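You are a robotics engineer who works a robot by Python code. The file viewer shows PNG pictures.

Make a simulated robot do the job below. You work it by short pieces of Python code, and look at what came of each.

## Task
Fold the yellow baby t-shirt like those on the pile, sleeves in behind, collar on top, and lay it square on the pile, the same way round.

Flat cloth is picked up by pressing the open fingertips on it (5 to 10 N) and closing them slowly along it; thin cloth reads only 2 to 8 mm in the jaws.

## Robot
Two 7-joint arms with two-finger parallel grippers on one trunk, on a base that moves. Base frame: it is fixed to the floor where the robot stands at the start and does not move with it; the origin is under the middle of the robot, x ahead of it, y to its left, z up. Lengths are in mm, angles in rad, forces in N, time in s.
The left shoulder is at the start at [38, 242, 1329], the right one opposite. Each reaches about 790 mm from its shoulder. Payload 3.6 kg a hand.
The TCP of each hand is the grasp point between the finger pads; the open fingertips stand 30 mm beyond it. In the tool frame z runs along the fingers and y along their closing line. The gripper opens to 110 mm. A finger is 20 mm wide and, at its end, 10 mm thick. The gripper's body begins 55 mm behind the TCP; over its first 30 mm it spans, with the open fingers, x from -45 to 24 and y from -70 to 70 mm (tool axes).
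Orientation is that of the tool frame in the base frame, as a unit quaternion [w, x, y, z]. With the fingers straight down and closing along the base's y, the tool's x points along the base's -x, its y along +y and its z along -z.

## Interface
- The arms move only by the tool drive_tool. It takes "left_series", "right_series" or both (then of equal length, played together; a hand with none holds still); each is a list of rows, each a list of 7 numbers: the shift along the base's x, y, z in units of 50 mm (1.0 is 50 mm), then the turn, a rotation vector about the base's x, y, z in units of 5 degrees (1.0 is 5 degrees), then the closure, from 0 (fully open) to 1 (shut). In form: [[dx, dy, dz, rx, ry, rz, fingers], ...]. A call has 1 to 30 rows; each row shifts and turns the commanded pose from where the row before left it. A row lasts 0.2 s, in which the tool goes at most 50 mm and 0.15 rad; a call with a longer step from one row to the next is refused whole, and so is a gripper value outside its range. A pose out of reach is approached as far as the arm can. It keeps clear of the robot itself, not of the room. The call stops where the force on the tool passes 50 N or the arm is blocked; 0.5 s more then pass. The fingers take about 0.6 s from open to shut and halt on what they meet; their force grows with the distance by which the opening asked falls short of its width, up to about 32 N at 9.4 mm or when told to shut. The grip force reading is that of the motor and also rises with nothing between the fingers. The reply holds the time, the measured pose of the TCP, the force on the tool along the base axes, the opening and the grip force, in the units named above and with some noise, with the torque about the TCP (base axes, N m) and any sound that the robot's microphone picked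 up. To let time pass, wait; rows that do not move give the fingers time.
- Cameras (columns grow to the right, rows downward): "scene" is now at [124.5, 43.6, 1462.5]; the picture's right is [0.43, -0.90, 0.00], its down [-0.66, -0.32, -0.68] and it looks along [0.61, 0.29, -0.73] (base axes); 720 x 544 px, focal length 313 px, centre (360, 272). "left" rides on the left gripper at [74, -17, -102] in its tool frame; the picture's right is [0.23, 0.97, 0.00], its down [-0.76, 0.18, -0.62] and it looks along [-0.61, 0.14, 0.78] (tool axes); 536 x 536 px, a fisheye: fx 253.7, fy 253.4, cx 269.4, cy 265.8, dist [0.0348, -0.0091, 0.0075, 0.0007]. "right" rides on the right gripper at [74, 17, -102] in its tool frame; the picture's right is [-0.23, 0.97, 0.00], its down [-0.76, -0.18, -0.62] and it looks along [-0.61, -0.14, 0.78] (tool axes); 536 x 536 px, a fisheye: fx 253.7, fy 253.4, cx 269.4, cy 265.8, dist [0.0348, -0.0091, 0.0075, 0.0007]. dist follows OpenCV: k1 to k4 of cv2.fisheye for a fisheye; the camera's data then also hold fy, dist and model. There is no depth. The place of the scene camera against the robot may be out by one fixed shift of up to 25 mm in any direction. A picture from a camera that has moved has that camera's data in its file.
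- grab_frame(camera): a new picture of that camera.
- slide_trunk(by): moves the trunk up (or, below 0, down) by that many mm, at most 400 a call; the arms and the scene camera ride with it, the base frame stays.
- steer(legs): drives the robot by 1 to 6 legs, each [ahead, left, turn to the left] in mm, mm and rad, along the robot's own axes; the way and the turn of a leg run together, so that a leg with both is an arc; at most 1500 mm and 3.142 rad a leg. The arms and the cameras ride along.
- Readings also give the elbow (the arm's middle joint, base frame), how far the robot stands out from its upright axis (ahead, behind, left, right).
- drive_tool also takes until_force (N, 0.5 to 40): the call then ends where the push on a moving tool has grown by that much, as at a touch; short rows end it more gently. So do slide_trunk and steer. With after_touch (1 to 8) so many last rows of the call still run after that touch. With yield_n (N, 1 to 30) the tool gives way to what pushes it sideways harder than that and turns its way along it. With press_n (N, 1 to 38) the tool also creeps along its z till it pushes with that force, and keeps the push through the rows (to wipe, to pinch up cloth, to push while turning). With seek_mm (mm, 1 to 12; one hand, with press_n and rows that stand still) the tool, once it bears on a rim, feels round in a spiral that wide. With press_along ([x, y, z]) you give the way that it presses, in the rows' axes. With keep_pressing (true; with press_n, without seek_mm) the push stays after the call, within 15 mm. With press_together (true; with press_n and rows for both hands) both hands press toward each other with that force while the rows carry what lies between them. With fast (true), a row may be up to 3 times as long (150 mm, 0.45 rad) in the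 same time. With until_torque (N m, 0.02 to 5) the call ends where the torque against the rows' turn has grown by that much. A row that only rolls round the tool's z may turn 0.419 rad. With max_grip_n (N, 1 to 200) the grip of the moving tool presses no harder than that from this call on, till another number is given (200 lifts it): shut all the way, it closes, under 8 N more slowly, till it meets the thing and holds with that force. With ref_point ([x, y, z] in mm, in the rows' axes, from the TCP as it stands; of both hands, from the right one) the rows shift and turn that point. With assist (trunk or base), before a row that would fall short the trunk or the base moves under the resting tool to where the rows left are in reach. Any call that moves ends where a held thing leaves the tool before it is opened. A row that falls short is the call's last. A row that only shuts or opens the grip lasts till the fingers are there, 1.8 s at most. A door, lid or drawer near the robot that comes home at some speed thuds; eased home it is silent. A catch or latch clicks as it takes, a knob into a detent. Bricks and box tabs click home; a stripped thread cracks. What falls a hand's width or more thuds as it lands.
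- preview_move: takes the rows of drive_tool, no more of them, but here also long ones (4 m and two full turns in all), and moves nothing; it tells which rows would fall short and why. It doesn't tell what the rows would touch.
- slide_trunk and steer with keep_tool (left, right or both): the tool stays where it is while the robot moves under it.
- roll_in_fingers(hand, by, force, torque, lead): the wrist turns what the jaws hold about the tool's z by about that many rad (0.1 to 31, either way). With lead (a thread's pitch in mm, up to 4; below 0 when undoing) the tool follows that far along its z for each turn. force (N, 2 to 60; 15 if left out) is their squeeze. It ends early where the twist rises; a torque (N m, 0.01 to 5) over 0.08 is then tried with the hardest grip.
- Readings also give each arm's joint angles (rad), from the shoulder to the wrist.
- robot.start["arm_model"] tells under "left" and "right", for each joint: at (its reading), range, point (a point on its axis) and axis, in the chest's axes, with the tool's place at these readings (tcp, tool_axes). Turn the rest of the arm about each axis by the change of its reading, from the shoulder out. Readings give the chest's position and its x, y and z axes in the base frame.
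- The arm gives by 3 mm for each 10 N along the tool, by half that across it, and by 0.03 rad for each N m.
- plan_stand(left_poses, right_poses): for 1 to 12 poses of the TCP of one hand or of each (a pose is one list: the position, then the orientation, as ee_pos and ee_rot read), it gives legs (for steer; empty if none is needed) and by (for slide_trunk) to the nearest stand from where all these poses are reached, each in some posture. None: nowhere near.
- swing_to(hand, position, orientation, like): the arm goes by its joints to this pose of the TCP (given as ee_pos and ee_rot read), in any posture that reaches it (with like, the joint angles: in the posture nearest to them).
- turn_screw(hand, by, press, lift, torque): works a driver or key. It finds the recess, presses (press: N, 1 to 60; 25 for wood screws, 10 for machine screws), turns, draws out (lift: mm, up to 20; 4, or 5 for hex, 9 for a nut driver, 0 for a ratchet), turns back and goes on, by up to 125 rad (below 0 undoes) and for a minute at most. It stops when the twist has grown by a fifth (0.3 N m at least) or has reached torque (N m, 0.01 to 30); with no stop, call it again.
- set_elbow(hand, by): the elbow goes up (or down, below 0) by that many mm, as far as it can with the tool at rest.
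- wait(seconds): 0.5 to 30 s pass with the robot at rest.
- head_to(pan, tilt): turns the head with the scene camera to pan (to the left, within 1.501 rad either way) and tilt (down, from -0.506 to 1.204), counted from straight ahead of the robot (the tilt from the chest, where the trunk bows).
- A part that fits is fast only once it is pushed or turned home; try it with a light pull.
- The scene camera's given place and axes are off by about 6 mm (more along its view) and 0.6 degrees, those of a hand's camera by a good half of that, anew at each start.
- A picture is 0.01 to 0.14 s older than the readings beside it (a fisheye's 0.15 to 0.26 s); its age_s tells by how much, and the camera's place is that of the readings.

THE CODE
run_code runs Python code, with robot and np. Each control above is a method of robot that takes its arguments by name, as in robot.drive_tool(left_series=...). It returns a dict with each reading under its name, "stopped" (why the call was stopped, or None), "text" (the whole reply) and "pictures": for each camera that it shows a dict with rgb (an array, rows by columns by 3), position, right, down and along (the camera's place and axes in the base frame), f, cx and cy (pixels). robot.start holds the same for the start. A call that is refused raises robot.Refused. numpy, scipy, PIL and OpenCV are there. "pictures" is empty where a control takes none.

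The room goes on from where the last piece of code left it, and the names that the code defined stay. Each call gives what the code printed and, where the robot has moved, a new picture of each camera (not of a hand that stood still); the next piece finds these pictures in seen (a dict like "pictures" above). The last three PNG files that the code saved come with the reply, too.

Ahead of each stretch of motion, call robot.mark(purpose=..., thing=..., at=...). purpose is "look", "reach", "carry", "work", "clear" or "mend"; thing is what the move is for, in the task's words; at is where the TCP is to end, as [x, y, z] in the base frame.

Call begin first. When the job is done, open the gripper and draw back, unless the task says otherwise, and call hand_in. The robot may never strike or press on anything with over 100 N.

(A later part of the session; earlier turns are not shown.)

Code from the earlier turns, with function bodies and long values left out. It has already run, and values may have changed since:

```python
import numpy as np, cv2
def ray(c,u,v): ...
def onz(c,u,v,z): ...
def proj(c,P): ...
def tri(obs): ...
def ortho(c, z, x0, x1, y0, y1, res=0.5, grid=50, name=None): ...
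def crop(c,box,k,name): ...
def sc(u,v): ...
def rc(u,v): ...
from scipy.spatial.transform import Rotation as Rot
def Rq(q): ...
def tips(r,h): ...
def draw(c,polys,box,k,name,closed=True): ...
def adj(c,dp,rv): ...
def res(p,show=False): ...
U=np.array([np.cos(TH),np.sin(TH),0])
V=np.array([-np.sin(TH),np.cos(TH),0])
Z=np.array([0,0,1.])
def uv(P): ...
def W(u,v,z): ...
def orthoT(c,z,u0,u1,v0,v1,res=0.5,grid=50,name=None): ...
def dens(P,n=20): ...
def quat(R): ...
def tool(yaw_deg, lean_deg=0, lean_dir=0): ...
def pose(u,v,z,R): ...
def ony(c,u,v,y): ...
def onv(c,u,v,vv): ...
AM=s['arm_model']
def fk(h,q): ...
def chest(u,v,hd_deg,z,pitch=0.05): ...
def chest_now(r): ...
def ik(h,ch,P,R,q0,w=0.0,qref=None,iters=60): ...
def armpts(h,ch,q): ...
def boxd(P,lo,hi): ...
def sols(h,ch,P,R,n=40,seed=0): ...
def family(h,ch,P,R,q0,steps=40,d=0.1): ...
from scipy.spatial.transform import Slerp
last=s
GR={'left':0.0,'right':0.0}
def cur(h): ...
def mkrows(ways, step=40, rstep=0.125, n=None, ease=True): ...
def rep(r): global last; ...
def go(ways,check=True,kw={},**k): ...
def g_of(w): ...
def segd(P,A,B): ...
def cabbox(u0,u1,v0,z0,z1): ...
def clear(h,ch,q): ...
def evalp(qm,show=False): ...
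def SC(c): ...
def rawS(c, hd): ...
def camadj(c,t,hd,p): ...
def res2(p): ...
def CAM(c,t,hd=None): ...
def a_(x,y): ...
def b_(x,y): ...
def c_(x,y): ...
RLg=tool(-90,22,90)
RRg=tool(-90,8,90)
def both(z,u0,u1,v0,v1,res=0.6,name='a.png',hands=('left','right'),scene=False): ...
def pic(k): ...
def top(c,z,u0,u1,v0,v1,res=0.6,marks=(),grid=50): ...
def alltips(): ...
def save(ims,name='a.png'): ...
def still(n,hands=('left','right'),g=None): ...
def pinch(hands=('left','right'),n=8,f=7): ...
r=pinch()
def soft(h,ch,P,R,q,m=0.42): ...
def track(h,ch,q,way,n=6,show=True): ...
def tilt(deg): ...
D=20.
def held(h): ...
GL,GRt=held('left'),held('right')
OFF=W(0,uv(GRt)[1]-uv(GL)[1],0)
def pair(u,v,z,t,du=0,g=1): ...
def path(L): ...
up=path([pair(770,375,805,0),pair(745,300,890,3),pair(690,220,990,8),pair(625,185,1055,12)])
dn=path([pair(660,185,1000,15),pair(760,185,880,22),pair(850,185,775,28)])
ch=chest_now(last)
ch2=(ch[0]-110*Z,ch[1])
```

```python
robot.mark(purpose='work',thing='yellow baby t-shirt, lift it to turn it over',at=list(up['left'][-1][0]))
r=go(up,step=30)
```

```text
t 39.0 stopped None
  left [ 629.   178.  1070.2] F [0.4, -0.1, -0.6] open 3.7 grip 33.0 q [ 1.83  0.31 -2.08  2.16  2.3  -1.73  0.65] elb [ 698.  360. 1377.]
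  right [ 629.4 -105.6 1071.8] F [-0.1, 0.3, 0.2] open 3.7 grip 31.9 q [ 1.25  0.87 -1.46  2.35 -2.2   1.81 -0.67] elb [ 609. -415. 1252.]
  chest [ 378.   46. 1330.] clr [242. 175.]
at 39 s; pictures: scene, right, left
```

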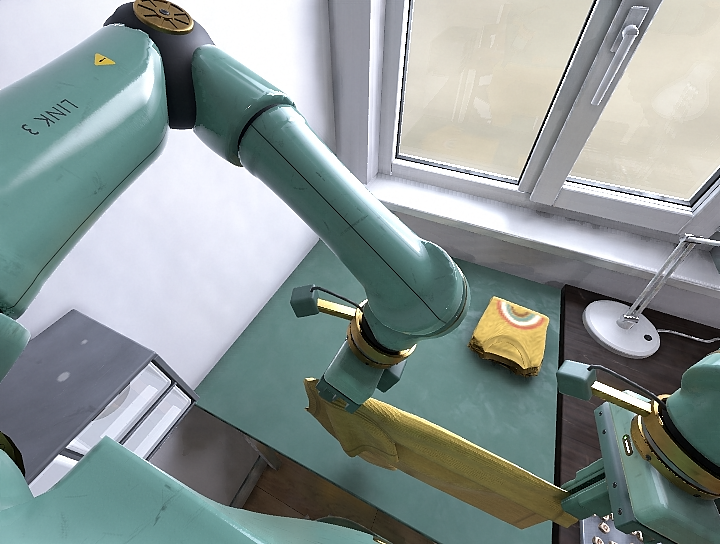

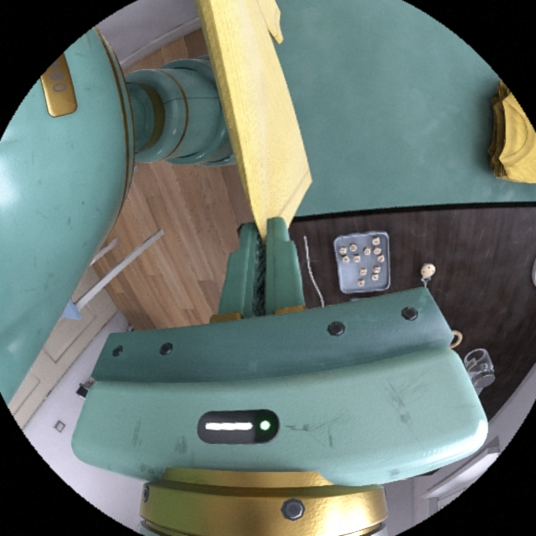

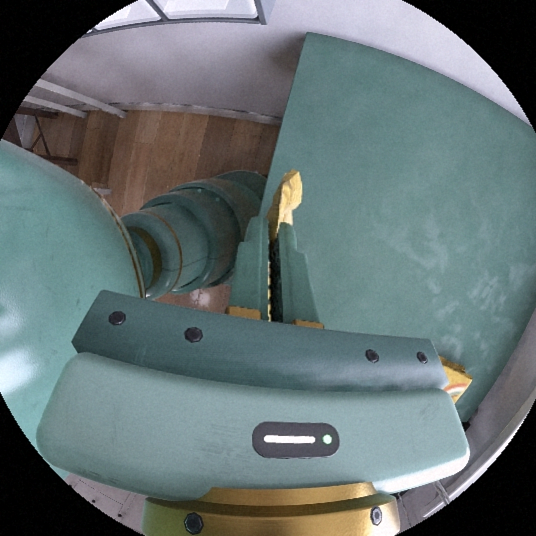

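```python
crop(seen['scene'],(290,350,590,544),4,'a.png');crop(seen['right'],(170,0,350,260),4,'b.png');crop(seen['left'],(230,150,340,260),6,'c.png')
cr=CAM(seen['right'],'R');cs=CAM(seen['scene'],'S')
print(uv(cr['position']),uv(cs['position']))
for px in[(282,42),(312,182)]:
    print([uv(onz(cr,*px,z)).round() for z in(760,800,850,900)])
```

```text
[ 670.5   -45.89 1176.85] [ 487.96   79.74 1455.11]
[array([620.,  90., 760.]), array([625.,  77., 800.]), array([631.,  61., 850.]), array([637.,  45., 900.])]
[array([ 617., -143.,  760.]), array([ 623., -134.,  800.]), array([ 629., -122.,  850.]), array([ 635., -111.,  900.])]
at 39 s; pictures: a.png, b.png, c.png
```

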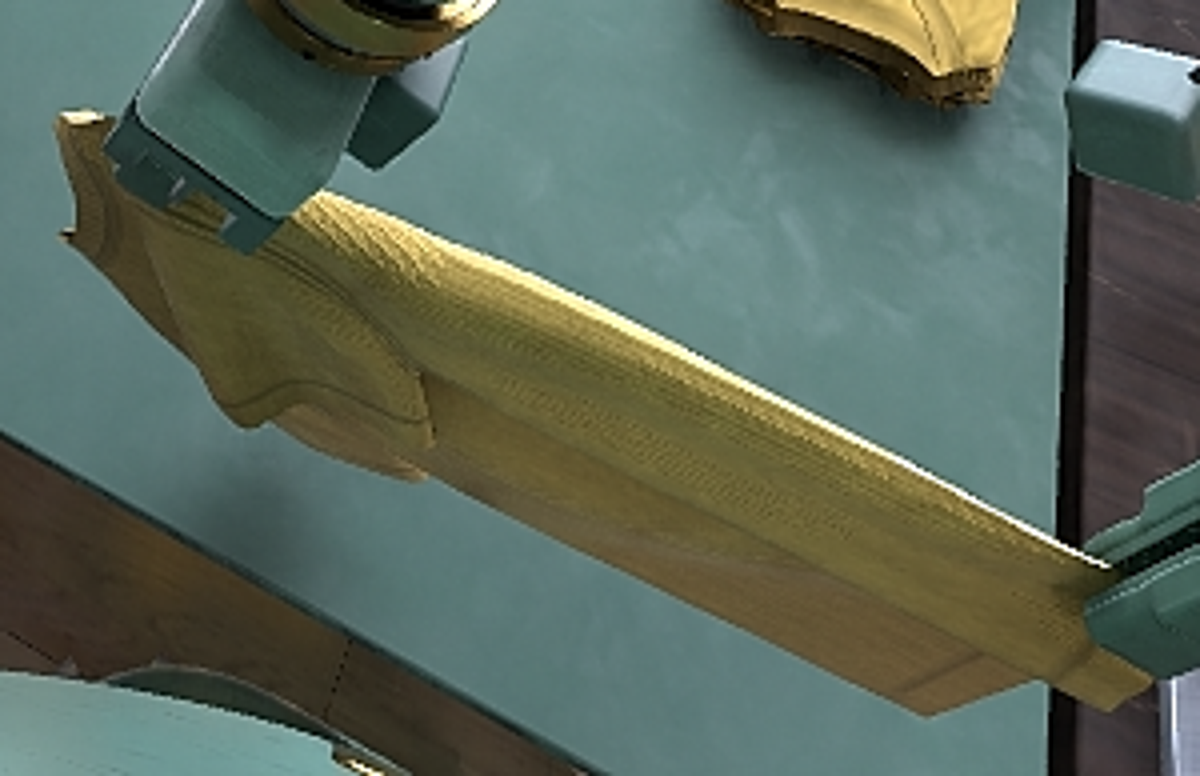

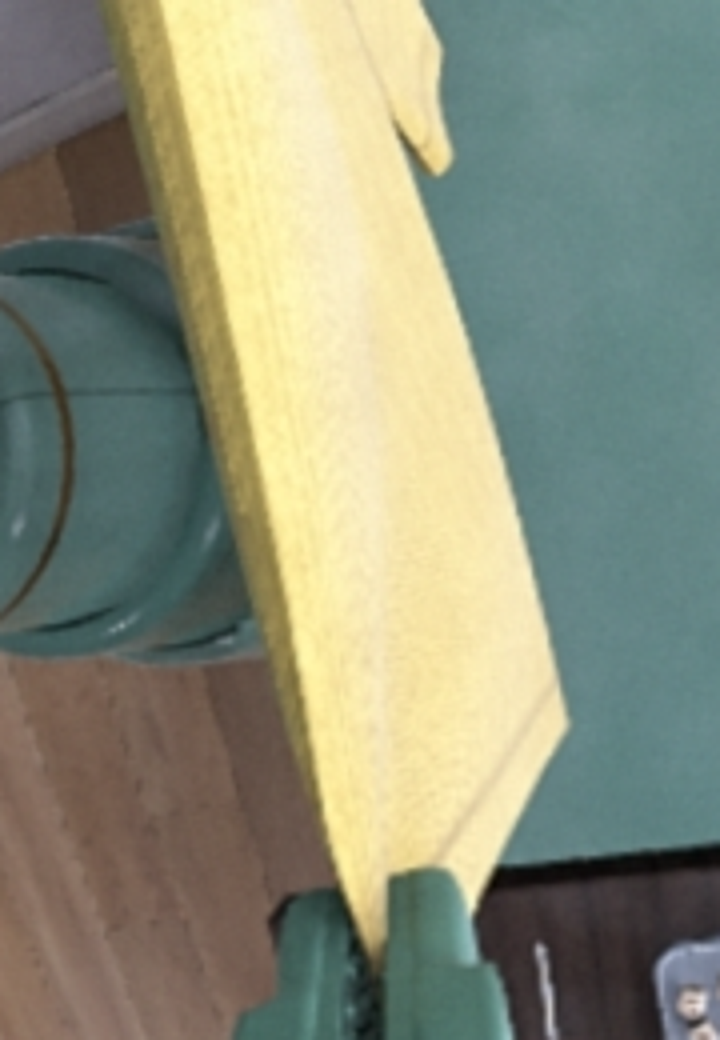

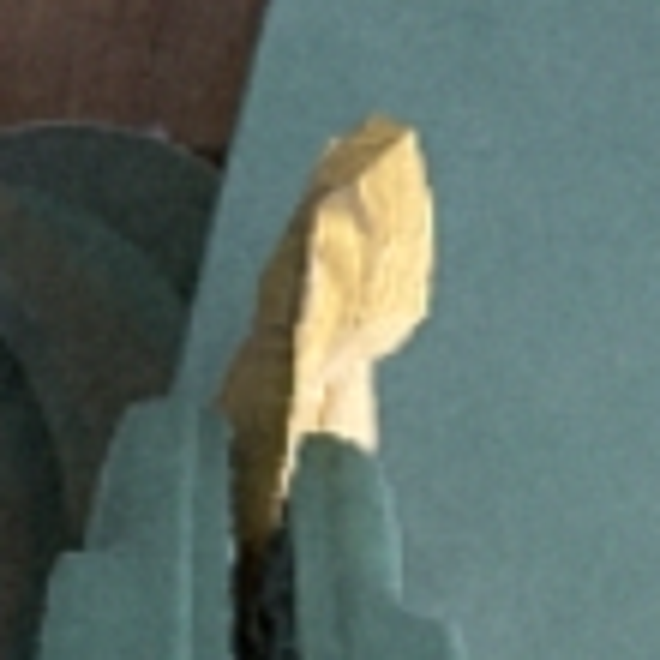

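```python
back=path([pair(582,205,1053,20)])
dn=path([pair(630,205,1015,20),pair(745,205,900,20),pair(825,205,815,20),pair(852,205,773,20)])
ch=chest_now(last);ch2=(ch[0]-135*Z,ch[1])
for h in('left','right'):
    P,R=cur(h);q=np.array(last[h+'_joint angles'])
    for k in range(1,6): q,_=ik(h,(ch[0]-27*k*Z,ch[1]),P,R,q);q=soft(h,(ch[0]-27*k*Z,ch[1]),P,R,q)
    print(q);track(h,ch2,q,back[h]+dn[h])
print(robot.preview_move(**mkrows(back))['text'])
```

```text
[ 2.23  0.35 -1.99  2.19  2.76 -1.83  0.53]
   left [ 588.  198. 1070.] [ 2.28  0.4  -2.05  2.29  2.83 -1.75  0.43] err 0.018 elb [ 640.  384. 1367.] clr [127. 151.]
   left [ 636.  198. 1032.] [ 2.15  0.38 -2.11  2.14  2.72 -1.78  0.37] err 0.000 elb [ 663.  381. 1332.] clr [127. 151.]
   left [751. 198. 917.] [ 1.76  0.3  -2.12  1.61  2.47 -1.87  0.15] err 0.000 elb [ 702.  356. 1221.] clr [117. 157.]
   left [831. 198. 832.] [ 1.48  0.12 -2.08  0.99  2.36 -1.9  -0.16] err 0.000 elb [ 705.  300. 1136.] clr [101. 185.]
   left [858. 198. 790.] [ 1.31 -0.06 -2.04  0.51  2.29 -1.92 -0.4 ] err 0.000 elb [ 688.  244. 1086.] clr [101. 238.]
[ 1.54  0.84 -1.23  2.35 -1.89  2.06 -0.68]
   right [ 589.  -85. 1072.] [ 1.47  0.75 -1.18  2.4  -1.79  2.05 -0.53] err 0.000 elb [ 643. -389. 1167.] clr 
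   right [ 637.  -85. 1034.] [ 1.44  0.76 -1.31  2.24 -1.9   2.02 -0.71] err 0.000 elb [ 642. -390. 1157.] clr 
   right [752. -85. 919.] [ 1.34  0.62 -1.5   1.71 -2.03  1.87 -1.07] err 0.000 elb [ 659. -354. 1121.] clr 
   right [832. -85. 834.] [ 1.27  0.39 -1.57  1.14 -2.03  1.78 -1.38] err 0.000 elb [ 680. -287. 1090.] clr 
   right [859. -85. 792.] [ 1.22  0.23 -1.58  0.78 -2.    1.74 -1.56] err 0.000 elb [ 684. -238. 1072.] clr 
every row is in reach
at 41 s; pictures: scene
```

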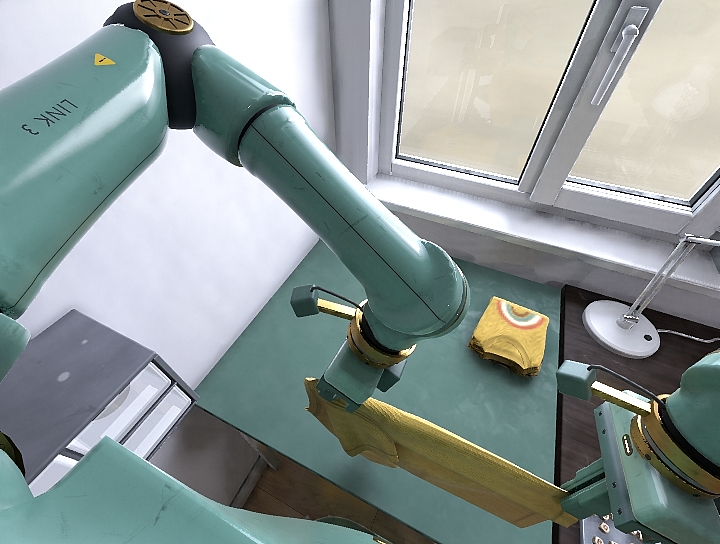

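```python
robot.mark(purpose='work',thing='yellow baby t-shirt, lay it face down with the first side folded in',at=list(dn['left'][-1][0]))
w=path([pair(582,205,1052,20),pair(630,205,1015,20),pair(735,205,910,20)])
r=go(w,step=22)
```

```text
t 44.2 stopped None
  left [741.1 197.2 927.3] F [0.6, -0.4, -0.7] open 3.7 grip 32.2 q [ 1.42  0.26 -2.07  1.41  2.18 -1.79  0.09] elb [ 695.  344. 1252.]
  right [742.  -85.3 928. ] F [-0.4, 0.3, 0.0] open 3.7 grip 31.8 q [ 1.12  0.56 -1.57  1.53 -2.11  1.63 -1.09] elb [ 644. -335. 1194.]
  chest [ 378.   46. 1330.] clr [188. 191.]
at 44 s; pictures: scene, right, left
```

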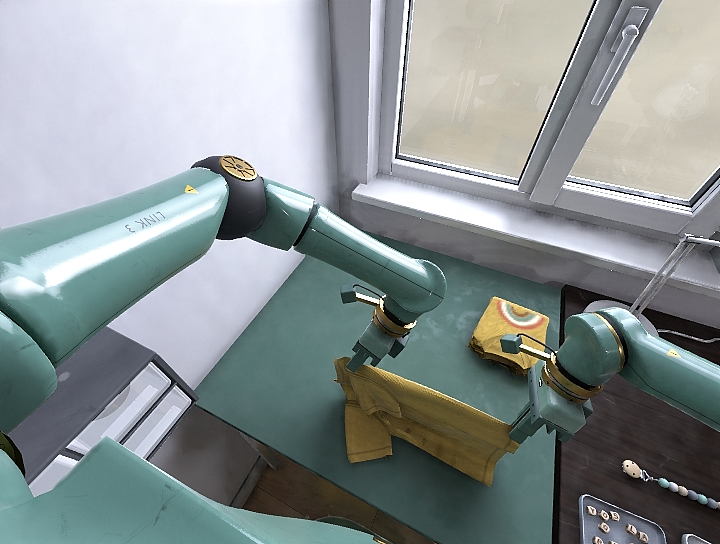

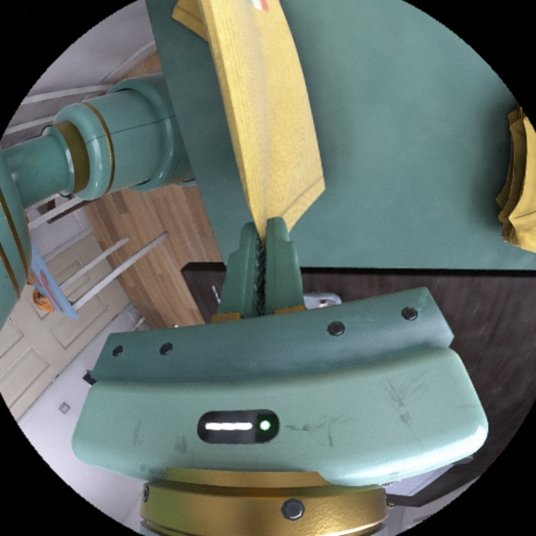

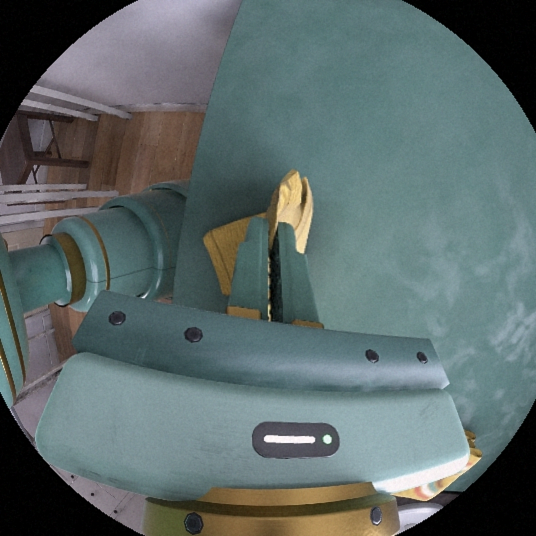

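```python
cs=CAM(seen['scene'],'S');cl=CAM(seen['left'],'L');cr=CAM(seen['right'],'R')
save([top(c,756,540,920,-150,280,0.8) for c in(cs,cl,cr)]);crop(seen['scene'],(320,340,540,500),5,'b.png')
r=rep(robot.slide_trunk(by=-135,keep_tool='both'))
```

```text
t 47.6 stopped None
  left [742.  197.9 928.3] F [0.7, -0.3, -0.9] open 3.7 grip 31.7 q [ 1.83  0.38 -2.04  1.8   2.47 -1.93  0.33] elb [ 728.  379. 1217.]
  right [742.1 -85.  928.9] F [-0.2, 0.1, 0.0] open 3.7 grip 32.0 q [ 1.38  0.69 -1.45  1.91 -2.07  1.9  -0.95] elb [ 677. -371. 1113.]
  chest [ 411.   47. 1196.] clr [111. 156.]
at 48 s; pictures: scene, a.png, b.png
```

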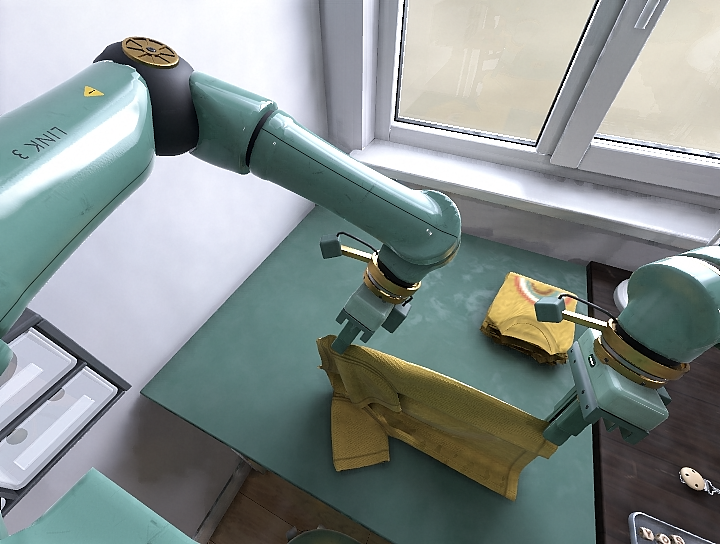

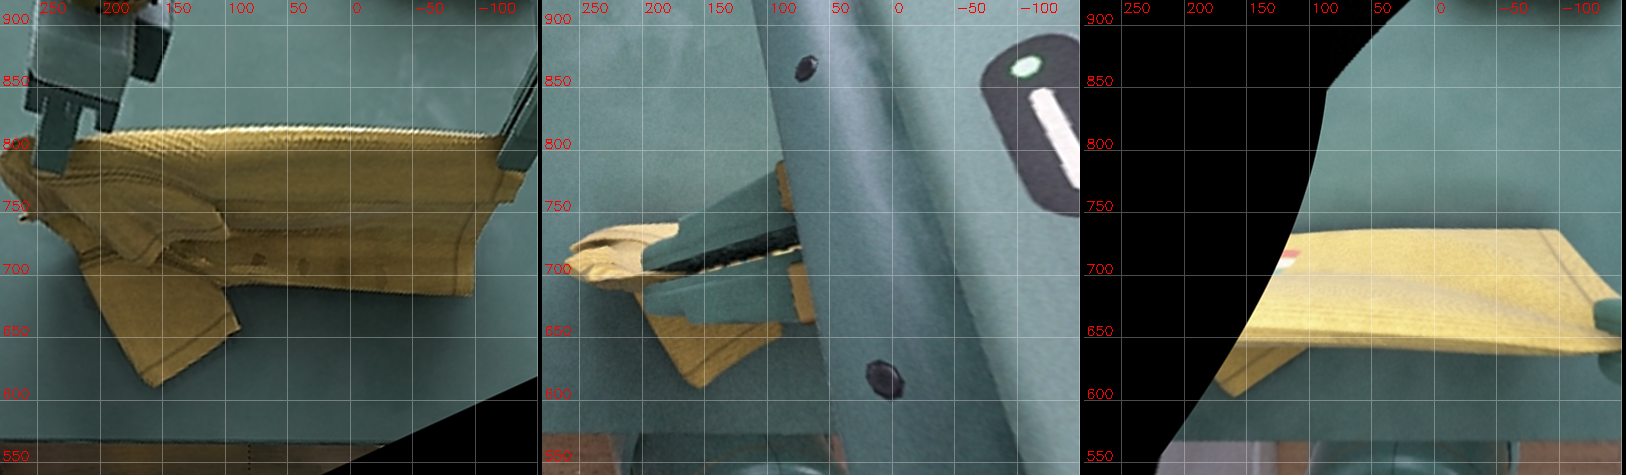

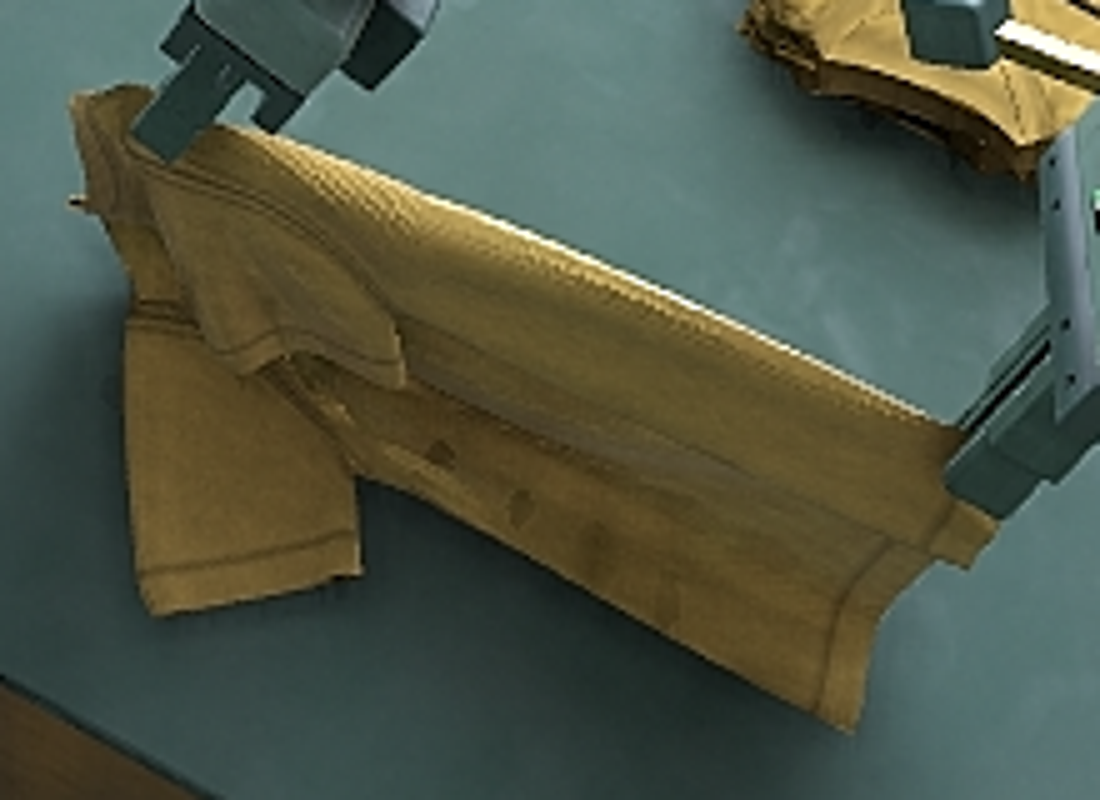

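```python
def pair2(ul,ur,v,z,tl,tr,g=1):
    return {'left':pair(ul,v,z,tl,g=g)['left'],'right':pair(ur,v,z,tr,g=g)['right']}
dn=path([pair2(800,795,205,855,20,18),pair2(862,852,205,798,22,15),pair2(884,872,205,775,22,14)])
ch=chest_now(last)
for h in('left','right'): track(h,ch,last[h+'_joint angles'],dn[h])
r=go(dn,step=18)
```

```text
left [806. 198. 872.] [ 1.67  0.28 -2.02  1.43  2.37 -1.95  0.12] err 0.000 elb [ 736.  350. 1166.] clr [100. 160.]
   left [869. 198. 815.] [ 1.47  0.08 -1.97  0.84  2.31 -2.   -0.2 ] err 0.000 elb [ 731.  287. 1107.] clr [ 97. 192.]
   left [891. 198. 792.] [ 1.35 -0.11 -1.92  0.38  2.23 -2.01 -0.44] err 0.000 elb [ 714.  229. 1075.] clr [102. 241.]
   right [801. -85. 874.] [ 1.34  0.58 -1.5   1.61 -2.11  1.81 -1.11] err 0.000 elb [ 690. -342. 1096.] clr 
   right [857. -85. 817.] [ 1.29  0.44 -1.52  1.26 -2.12  1.69 -1.28] err 0.000 elb [ 701. -302. 1075.] clr 
   right [877. -85. 794.] [ 1.27  0.37 -1.52  1.09 -2.11  1.65 -1.36] err 0.000 elb [ 704. -280. 1066.] clr 
t 51.2 stopped None
  left [890.2 197.  791. ] F [0.6, -0.6, 0.0] open 3.7 grip 32.1 q [ 1.36 -0.09 -1.94  0.41  2.24 -2.   -0.42] elb [ 716.  233. 1077.]
  right [876.4 -84.9 793.1] F [-0.3, 0.4, 0.5] open 3.7 grip 32.0 q [ 1.28  0.37 -1.53  1.09 -2.1   1.64 -1.35] elb [ 705. -281. 1067.]
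  chest [ 411.   47. 1196.] clr [113. 247.]
at 51 s; pictures: scene, right, left
```

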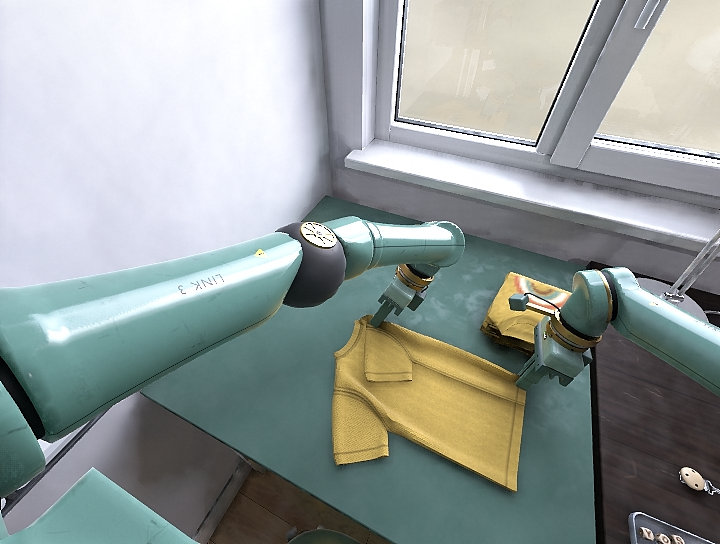

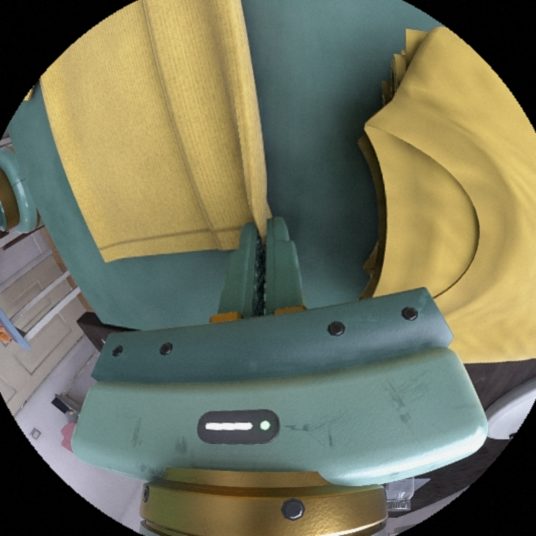

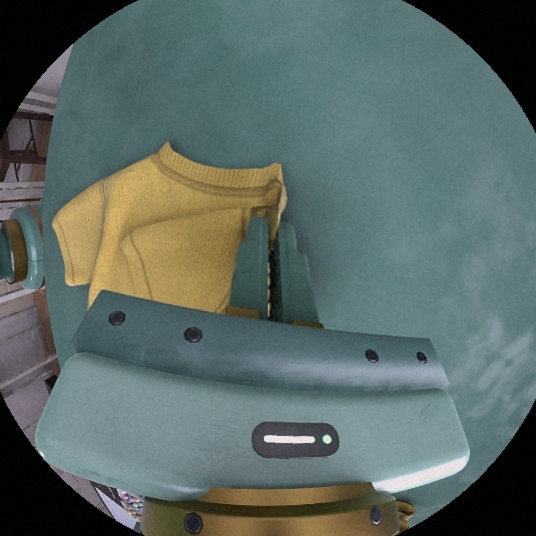

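```python
cs=CAM(seen['scene'],'S');cl=CAM(seen['left'],'L');cr=CAM(seen['right'],'R')
save([top(c,757,560,960,-150,280,0.8,alltips()) for c in(cs,cl,cr)]);crop(seen['scene'],(320,300,550,500),5,'b.png');crop(seen['left'],(40,130,320,320),4,'c.png')
```

```text
at 51 s; pictures: a.png, b.png, c.png
```

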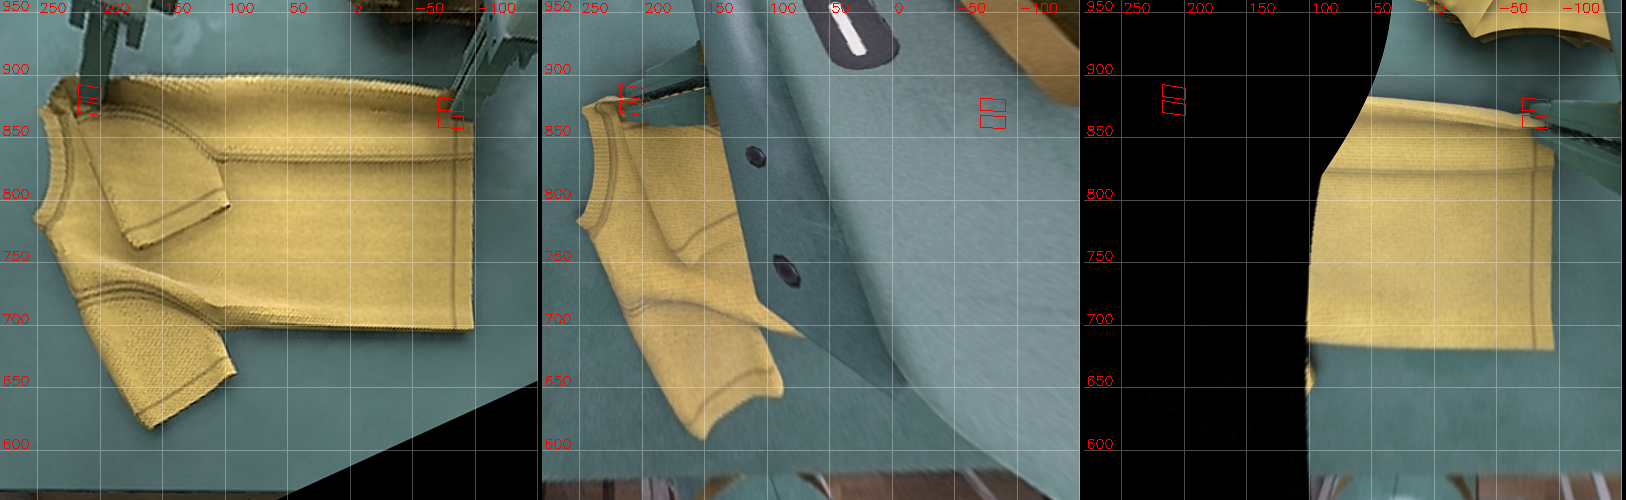

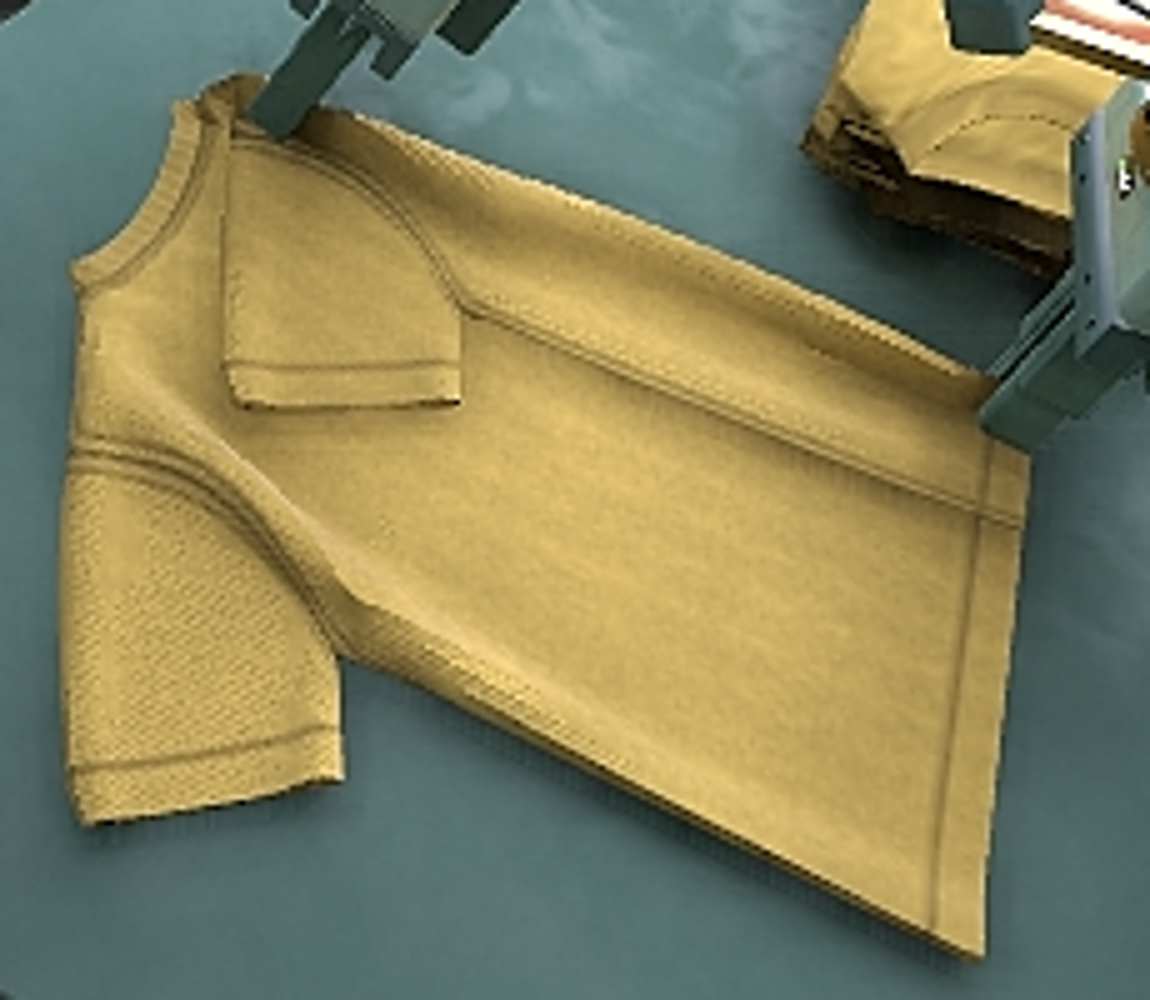

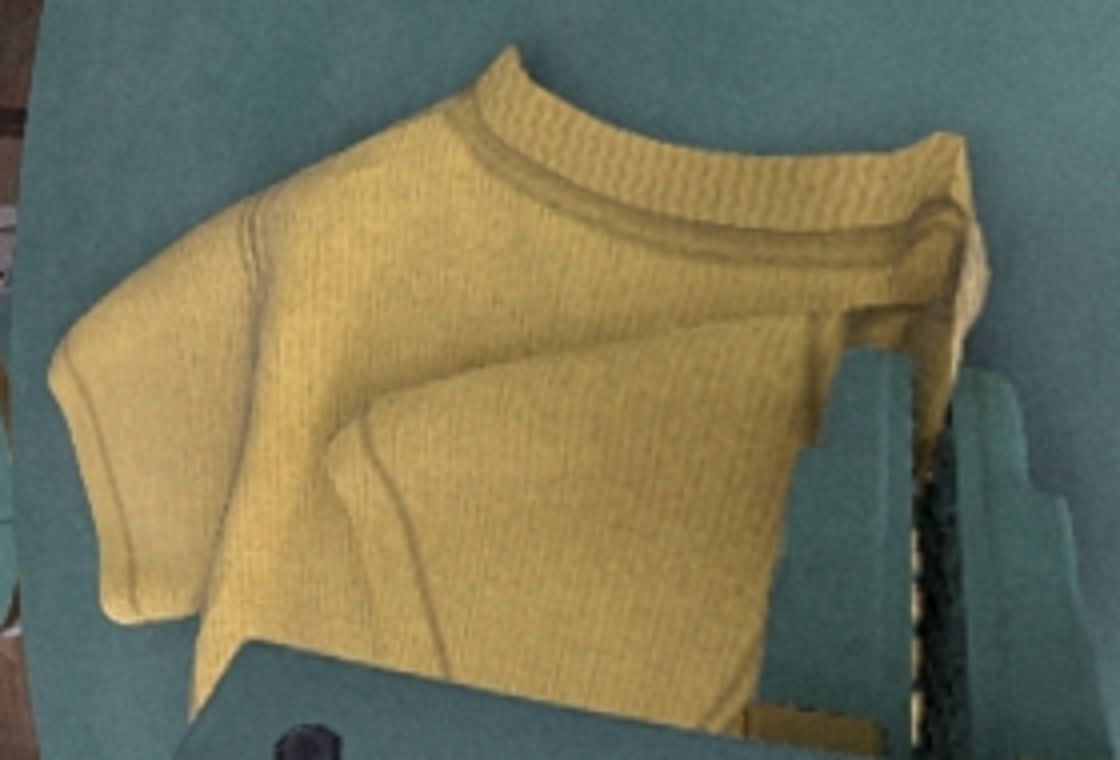

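```python
robot.mark(purpose='clear',thing='yellow baby t-shirt, first fold',at=list(W(880,195,860)))
def rel(h,du=0,dv=0,dz=0,R=None,g=None):
    P,Rc=cur(h);return (P+W(du,dv,dz),Rc if R is None else R,GR[h] if g is None else g)
def opento(w,hands=('left','right')):
    r=robot.drive_tool(**{h+'_series':[[0,0,0,0,0,0,g_of(w)]] for h in hands})
    for h in hands: GR[h]=g_of(w)
    return rep(r)
wl=[rel('left',9,0,10,g=g_of(18)),rel('left',14,0,34,tilt(17)*RLg,g_of(18)),rel('left',-15,0,70,tilt(10)*RLg,g_of(22))]
wr=[rel('right',10,0,10,g=g_of(18)),rel('right',16,0,34,g=g_of(18)),rel('right',-10,0,70,tilt(8)*RRg,g_of(22))]
print(robot.preview_move(**mkrows({'left':wl,'right':wr},step=18))['text'])
opento(18)
r=go({'left':wl,'right':wr},step=18)
```

```text
every row is in reach
t 51.8 stopped None
  left [890.2 197.8 791.9] F [-0.2, -0.2, 0.8] open 17.7 grip 0.1 q [ 1.36 -0.08 -1.94  0.43  2.24 -2.   -0.42] elb [ 716.  235. 1078.]
  right [875.8 -85.7 793.3] F [-0.1, 0.0, 0.2] open 17.7 grip 0.1 q [ 1.28  0.37 -1.53  1.09 -2.1   1.64 -1.35] elb [ 705. -281. 1067.]
  chest [ 410.   46. 1196.] clr [113. 247.]
t 54.3 stopped None
  left [874.9 196.8 860.6] F [0.4, -0.3, -0.2] open 20.7 grip 0.1 q [ 1.64  0.21 -2.01  1.21  2.2  -1.87  0.01] elb [ 739.  328. 1156.]
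  right [867.4 -85.3 862.6] F [-0.1, 0.0, 0.1] open 20.7 grip 0.0 q [ 1.38  0.51 -1.52  1.44 -2.15  1.68 -1.16] elb [ 702. -323. 1100.]
  chest [ 411.   46. 1194.] clr [102. 208.]
at 54 s; pictures: scene, right, left
```

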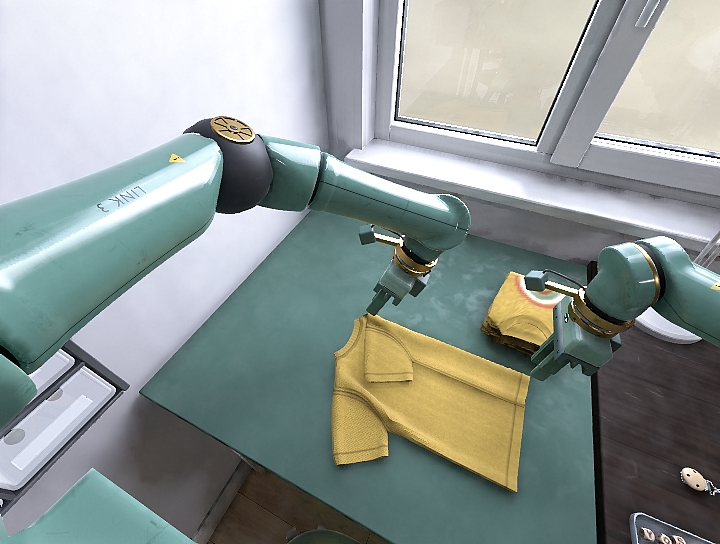

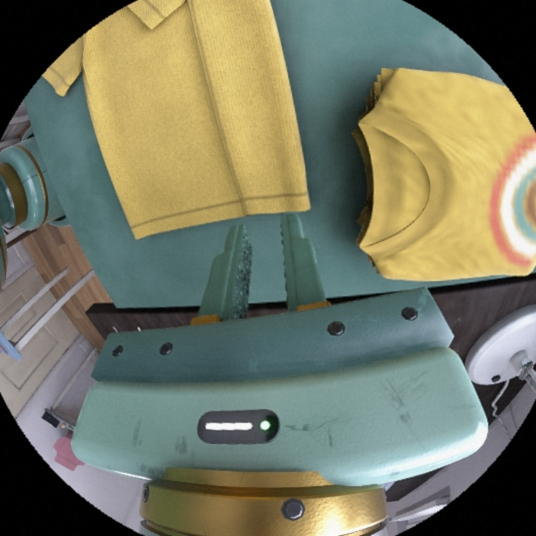

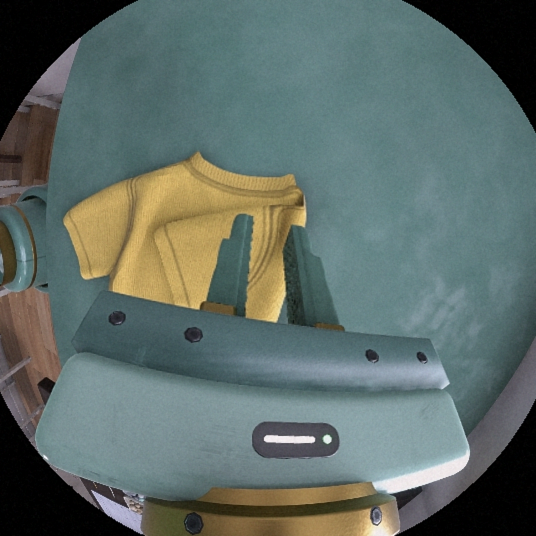

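```python
cs=CAM(seen['scene'],'S');cl=CAM(seen['left'],'L');cr=CAM(seen['right'],'R')
save([top(cl,758,580,930,60,290,0.45),top(cr,758,580,930,-130,190,0.45)]);save([top(cs,758,580,930,-130,290,0.45)],'b.png');crop(seen['left'],(50,130,330,320),4,'c.png')
R6=cr;L6=cl;S6=cs
```

```text
at 54 s; pictures: a.png, b.png, c.png
```

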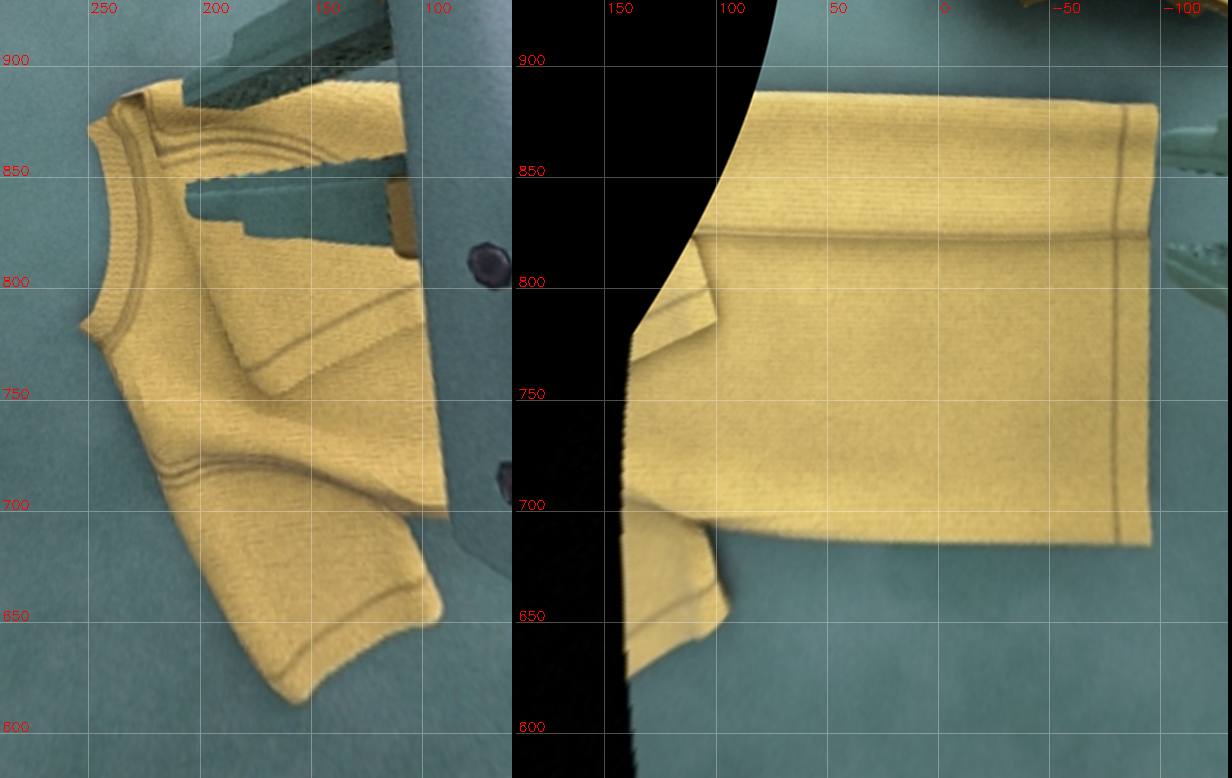

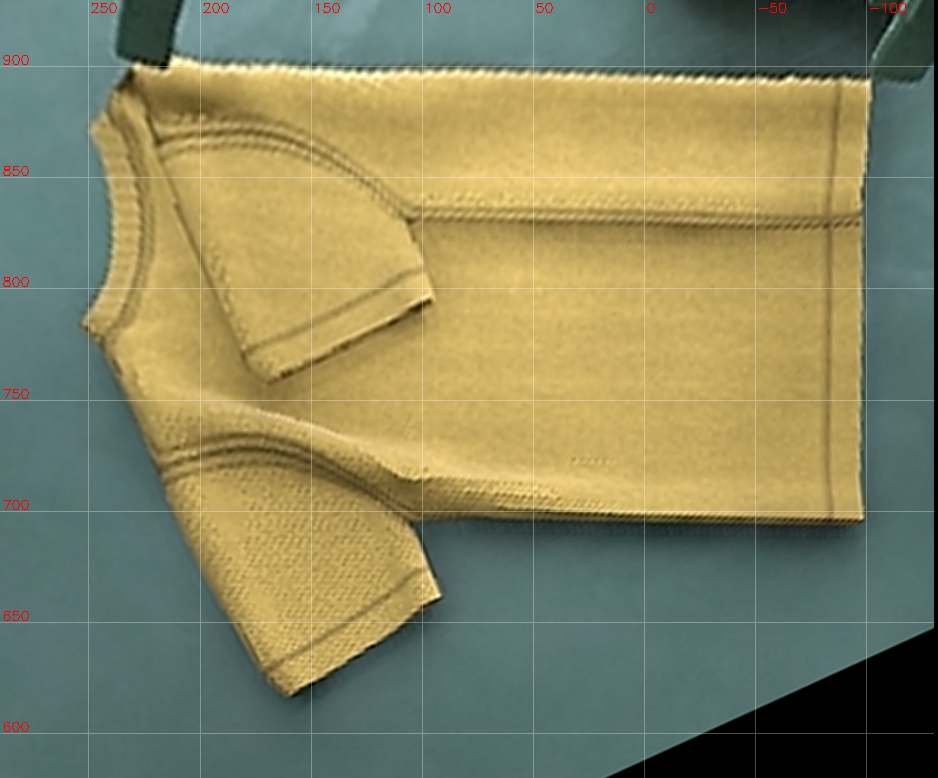

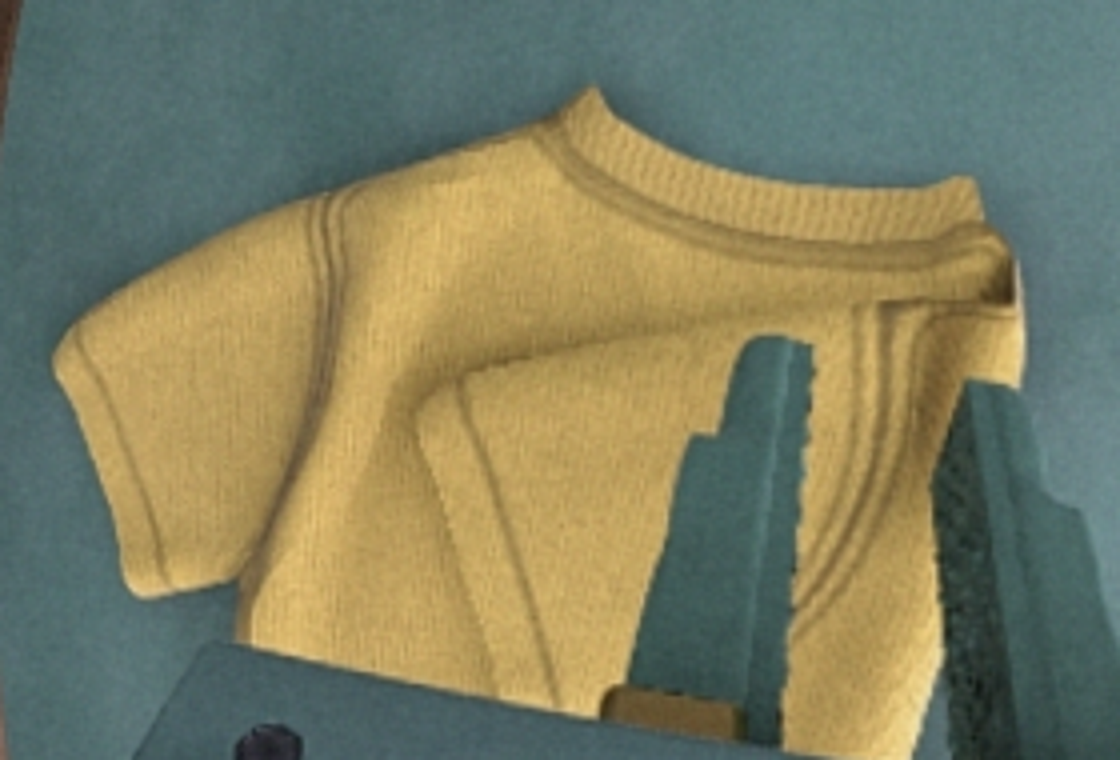

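```python
RL2=tool(-90,8,90);RR2=tool(-90,0,90)
wl=[(W(760,165,860),tool(-90,14,90),g_of(28)),(W(660,146,830),RL2,g_of(28)),(W(644,144,804),RL2,g_of(28))]
wr=[(W(780,-83,855),RR2,g_of(26)),(W(715,-80,826),RR2,g_of(26)),(W(704,-80,804),RR2,g_of(26))]
ch=chest_now(last)
track('left',ch,last['left_joint angles'],wl+[(W(644,144,787),RL2),(W(750,144,880),tilt(15)*RL2),(W(865,144,800),tilt(30)*RL2)])
track('right',ch,last['right_joint angles'],wr+[(W(704,-80,787),RR2),(W(745,-80,815),tilt(15)*RR2),(W(780,-80,800),tilt(30)*RR2)])
```

```text
left [760. 165. 860.] [ 1.71  0.36 -2.05  1.89  1.88 -1.62  0.48] err 0.000 elb [ 731.  375. 1176.] clr [ 97. 160.]
   left [660. 146. 830.] [ 1.6   0.35 -2.11  2.17  1.64 -1.55  0.8 ] err 0.000 elb [ 728.  372. 1143.] clr [ 84. 158.]
   left [644. 144. 804.] [ 1.53  0.32 -2.15  2.15  1.55 -1.54  0.85] err 0.000 elb [ 726.  364. 1120.] clr [ 78. 164.]
   left [644. 144. 787.] [ 1.48  0.32 -2.15  2.11  1.51 -1.53  0.83] err 0.000 elb [ 722.  364. 1105.] clr [ 72. 171.]
   left [750. 144. 880.] [ 1.7   0.37 -1.97  1.77  2.2  -1.63  0.25] err 0.000 elb [ 731.  375. 1175.] clr [ 76. 156.]
   left [865. 144. 800.] [ 1.35 -0.12 -1.81  0.36  2.45 -2.09 -0.4 ] err 0.000 elb [ 714.  223. 1076.] clr [ 92. 169.]
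   right [780. -83. 855.] [ 1.37  0.62 -1.63  1.91 -2.45  1.71 -0.76] err 0.000 elb [ 686. -352. 1097.] clr 
   right [715. -80. 826.] [ 1.41  0.62 -1.86  2.09 -2.49  1.56 -0.47] err 0.000 elb [ 686. -355. 1103.] clr 
   right [704. -80. 804.] [ 1.46  0.58 -2.    2.08 -2.47  1.42 -0.34] err 0.000 elb [ 695. -345. 1111.] clr 
   right [704. -80. 787.] [ 1.47  0.55 -2.07  2.03 -2.45  1.34 -0.3 ] err 0.000 elb [ 699. -337. 1111.] clr 
   right [745. -80. 815.] [ 1.54  0.51 -1.98  1.76 -1.97  1.42 -0.74] err 0.000 elb [ 710. -324. 1130.] clr 
   right [780. -80. 800.] [ 1.48  0.35 -1.98  1.31 -1.7   1.62 -1.19] err 0.000 elb [ 723. -278. 1112.] clr
at 54 s; pictures: none, as the robot has not moved
```

```python
for ln in(16,22,28):
    RL2=tool(-90,ln,90);print(ln)
    track('left',ch,last['left_joint angles'],[(W(760,160,860),tool(-90,22,90)),(W(660,142,830),RL2),(W(644,141,787),RL2),(W(750,141,880),tilt(12)*RL2),(W(858,141,800),tilt(22)*RL2)])
```

```text
16
   left [760. 160. 860.] [ 1.74  0.24 -2.11  1.82  1.99 -1.72  0.56] err 0.000 elb [ 740.  337. 1183.] clr [102. 191.]
   left [660. 142. 830.] [ 1.64  0.21 -2.15  2.09  1.78 -1.62  0.87] err 0.000 elb [ 738.  330. 1153.] clr [101. 197.]
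   left [644. 141. 787.] [ 1.48  0.22 -2.15  2.03  1.66 -1.67  0.9 ] err 0.000 elb [ 728.  331. 1103.] clr [ 84. 204.]
   left [750. 141. 880.] [ 1.68  0.28 -1.97  1.75  2.2  -1.79  0.4 ] err 0.000 elb [ 737.  350. 1171.] clr [ 86. 184.]
   left [858. 141. 800.] [ 1.41 -0.01 -1.89  0.76  2.29 -1.96 -0.19] err 0.000 elb [ 725.  258. 1090.] clr [ 96. 191.]
22
   left [760. 160. 860.] [ 1.74  0.24 -2.11  1.82  1.99 -1.72  0.56] err 0.000 elb [ 740.  337. 1183.] clr [102. 191.]
   left [660. 142. 830.] [ 1.64  0.14 -2.16  2.03  1.89 -1.72  0.91] err 0.000 elb [ 740.  308. 1151.] clr [107. 202.]
   left [644. 141. 787.] [ 1.47  0.15 -2.16  1.97  1.78 -1.79  0.95] err 0.000 elb [ 729.  311. 1099.] clr [ 92. 224.]
   left [750. 141. 880.] [ 1.67  0.22 -1.97  1.7   2.26 -1.92  0.48] err 0.000 elb [ 740.  332. 1166.] clr [ 92. 202.]
   left [858. 141. 800.] [ 1.38 -0.08 -1.87  0.67  2.25 -2.07 -0.15] err 0.000 elb [ 720.  237. 1082.] clr [ 99. 209.]
28
   left [760. 160. 860.] [ 1.74  0.24 -2.11  1.82  1.99 -1.72  0.56] err 0.000 elb [ 740.  337. 1183.] clr [102. 191.]
   left [660. 142. 830.] [ 1.62  0.07 -2.17  1.97  2.   -1.83  0.96] err 0.000 elb [ 741.  287. 1147.] clr [110. 206.]
   left [644. 141. 787.] [ 1.44  0.09 -2.16  1.9   1.89 -1.91  1.  ] err 0.000 elb [ 728.  292. 1093.] clr [ 97. 239.]
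   left [750. 141. 880.] [ 1.65  0.17 -1.97  1.65  2.32 -2.06  0.56] err 0.000 elb [ 741.  313. 1160.] clr [ 97. 221.]
   left [858. 141. 800.] [ 1.34 -0.16 -1.83  0.55  2.19 -2.19 -0.12] err 0.000 elb [ 710.  212. 1073.] clr [103. 227.]
at 54 s; pictures: none, as the robot has not moved
```

```python
RL2=RLg
wl=[(W(760,160,858),RL2,g_of(28)),(W(662,142,828),RL2,g_of(28)),(W(644,140,802),RL2,g_of(28))]
wr=[(W(780,-83,855),RR2,g_of(26)),(W(715,-80,826),RR2,g_of(26)),(W(705,-80,802),RR2,g_of(26))]
robot.mark(purpose='reach',thing='yellow baby t-shirt, near sleeve and hem corner',at=list(W(644,140,787)))
r=go({'left':wl,'right':wr},step=32)
cl=pic('left');cr=pic('right')
save([top(cl,757,580,800,60,270,0.35,alltips(),25),top(cr,757,640,860,-130,60,0.35,alltips(),25)])
```

```text
t 57.0 stopped None
  left [643.7 139.7 802.4] F [0.0, 0.0, 0.1] open 27.9 grip 0.1 q [ 1.59  0.09 -2.23  2.    1.81 -1.65  0.93] elb [ 738.  293. 1136.]
  right [704.5 -79.5 802.5] F [-0.1, 0.2, -0.1] open 26.9 grip 0.0 q [ 1.2   0.64 -1.71  2.07 -2.65  1.67 -0.57] elb [ 662. -358. 1059.]
  chest [ 411.   46. 1194.] clr [108. 239.]
at 57 s; pictures: scene, right, left, a.png
```

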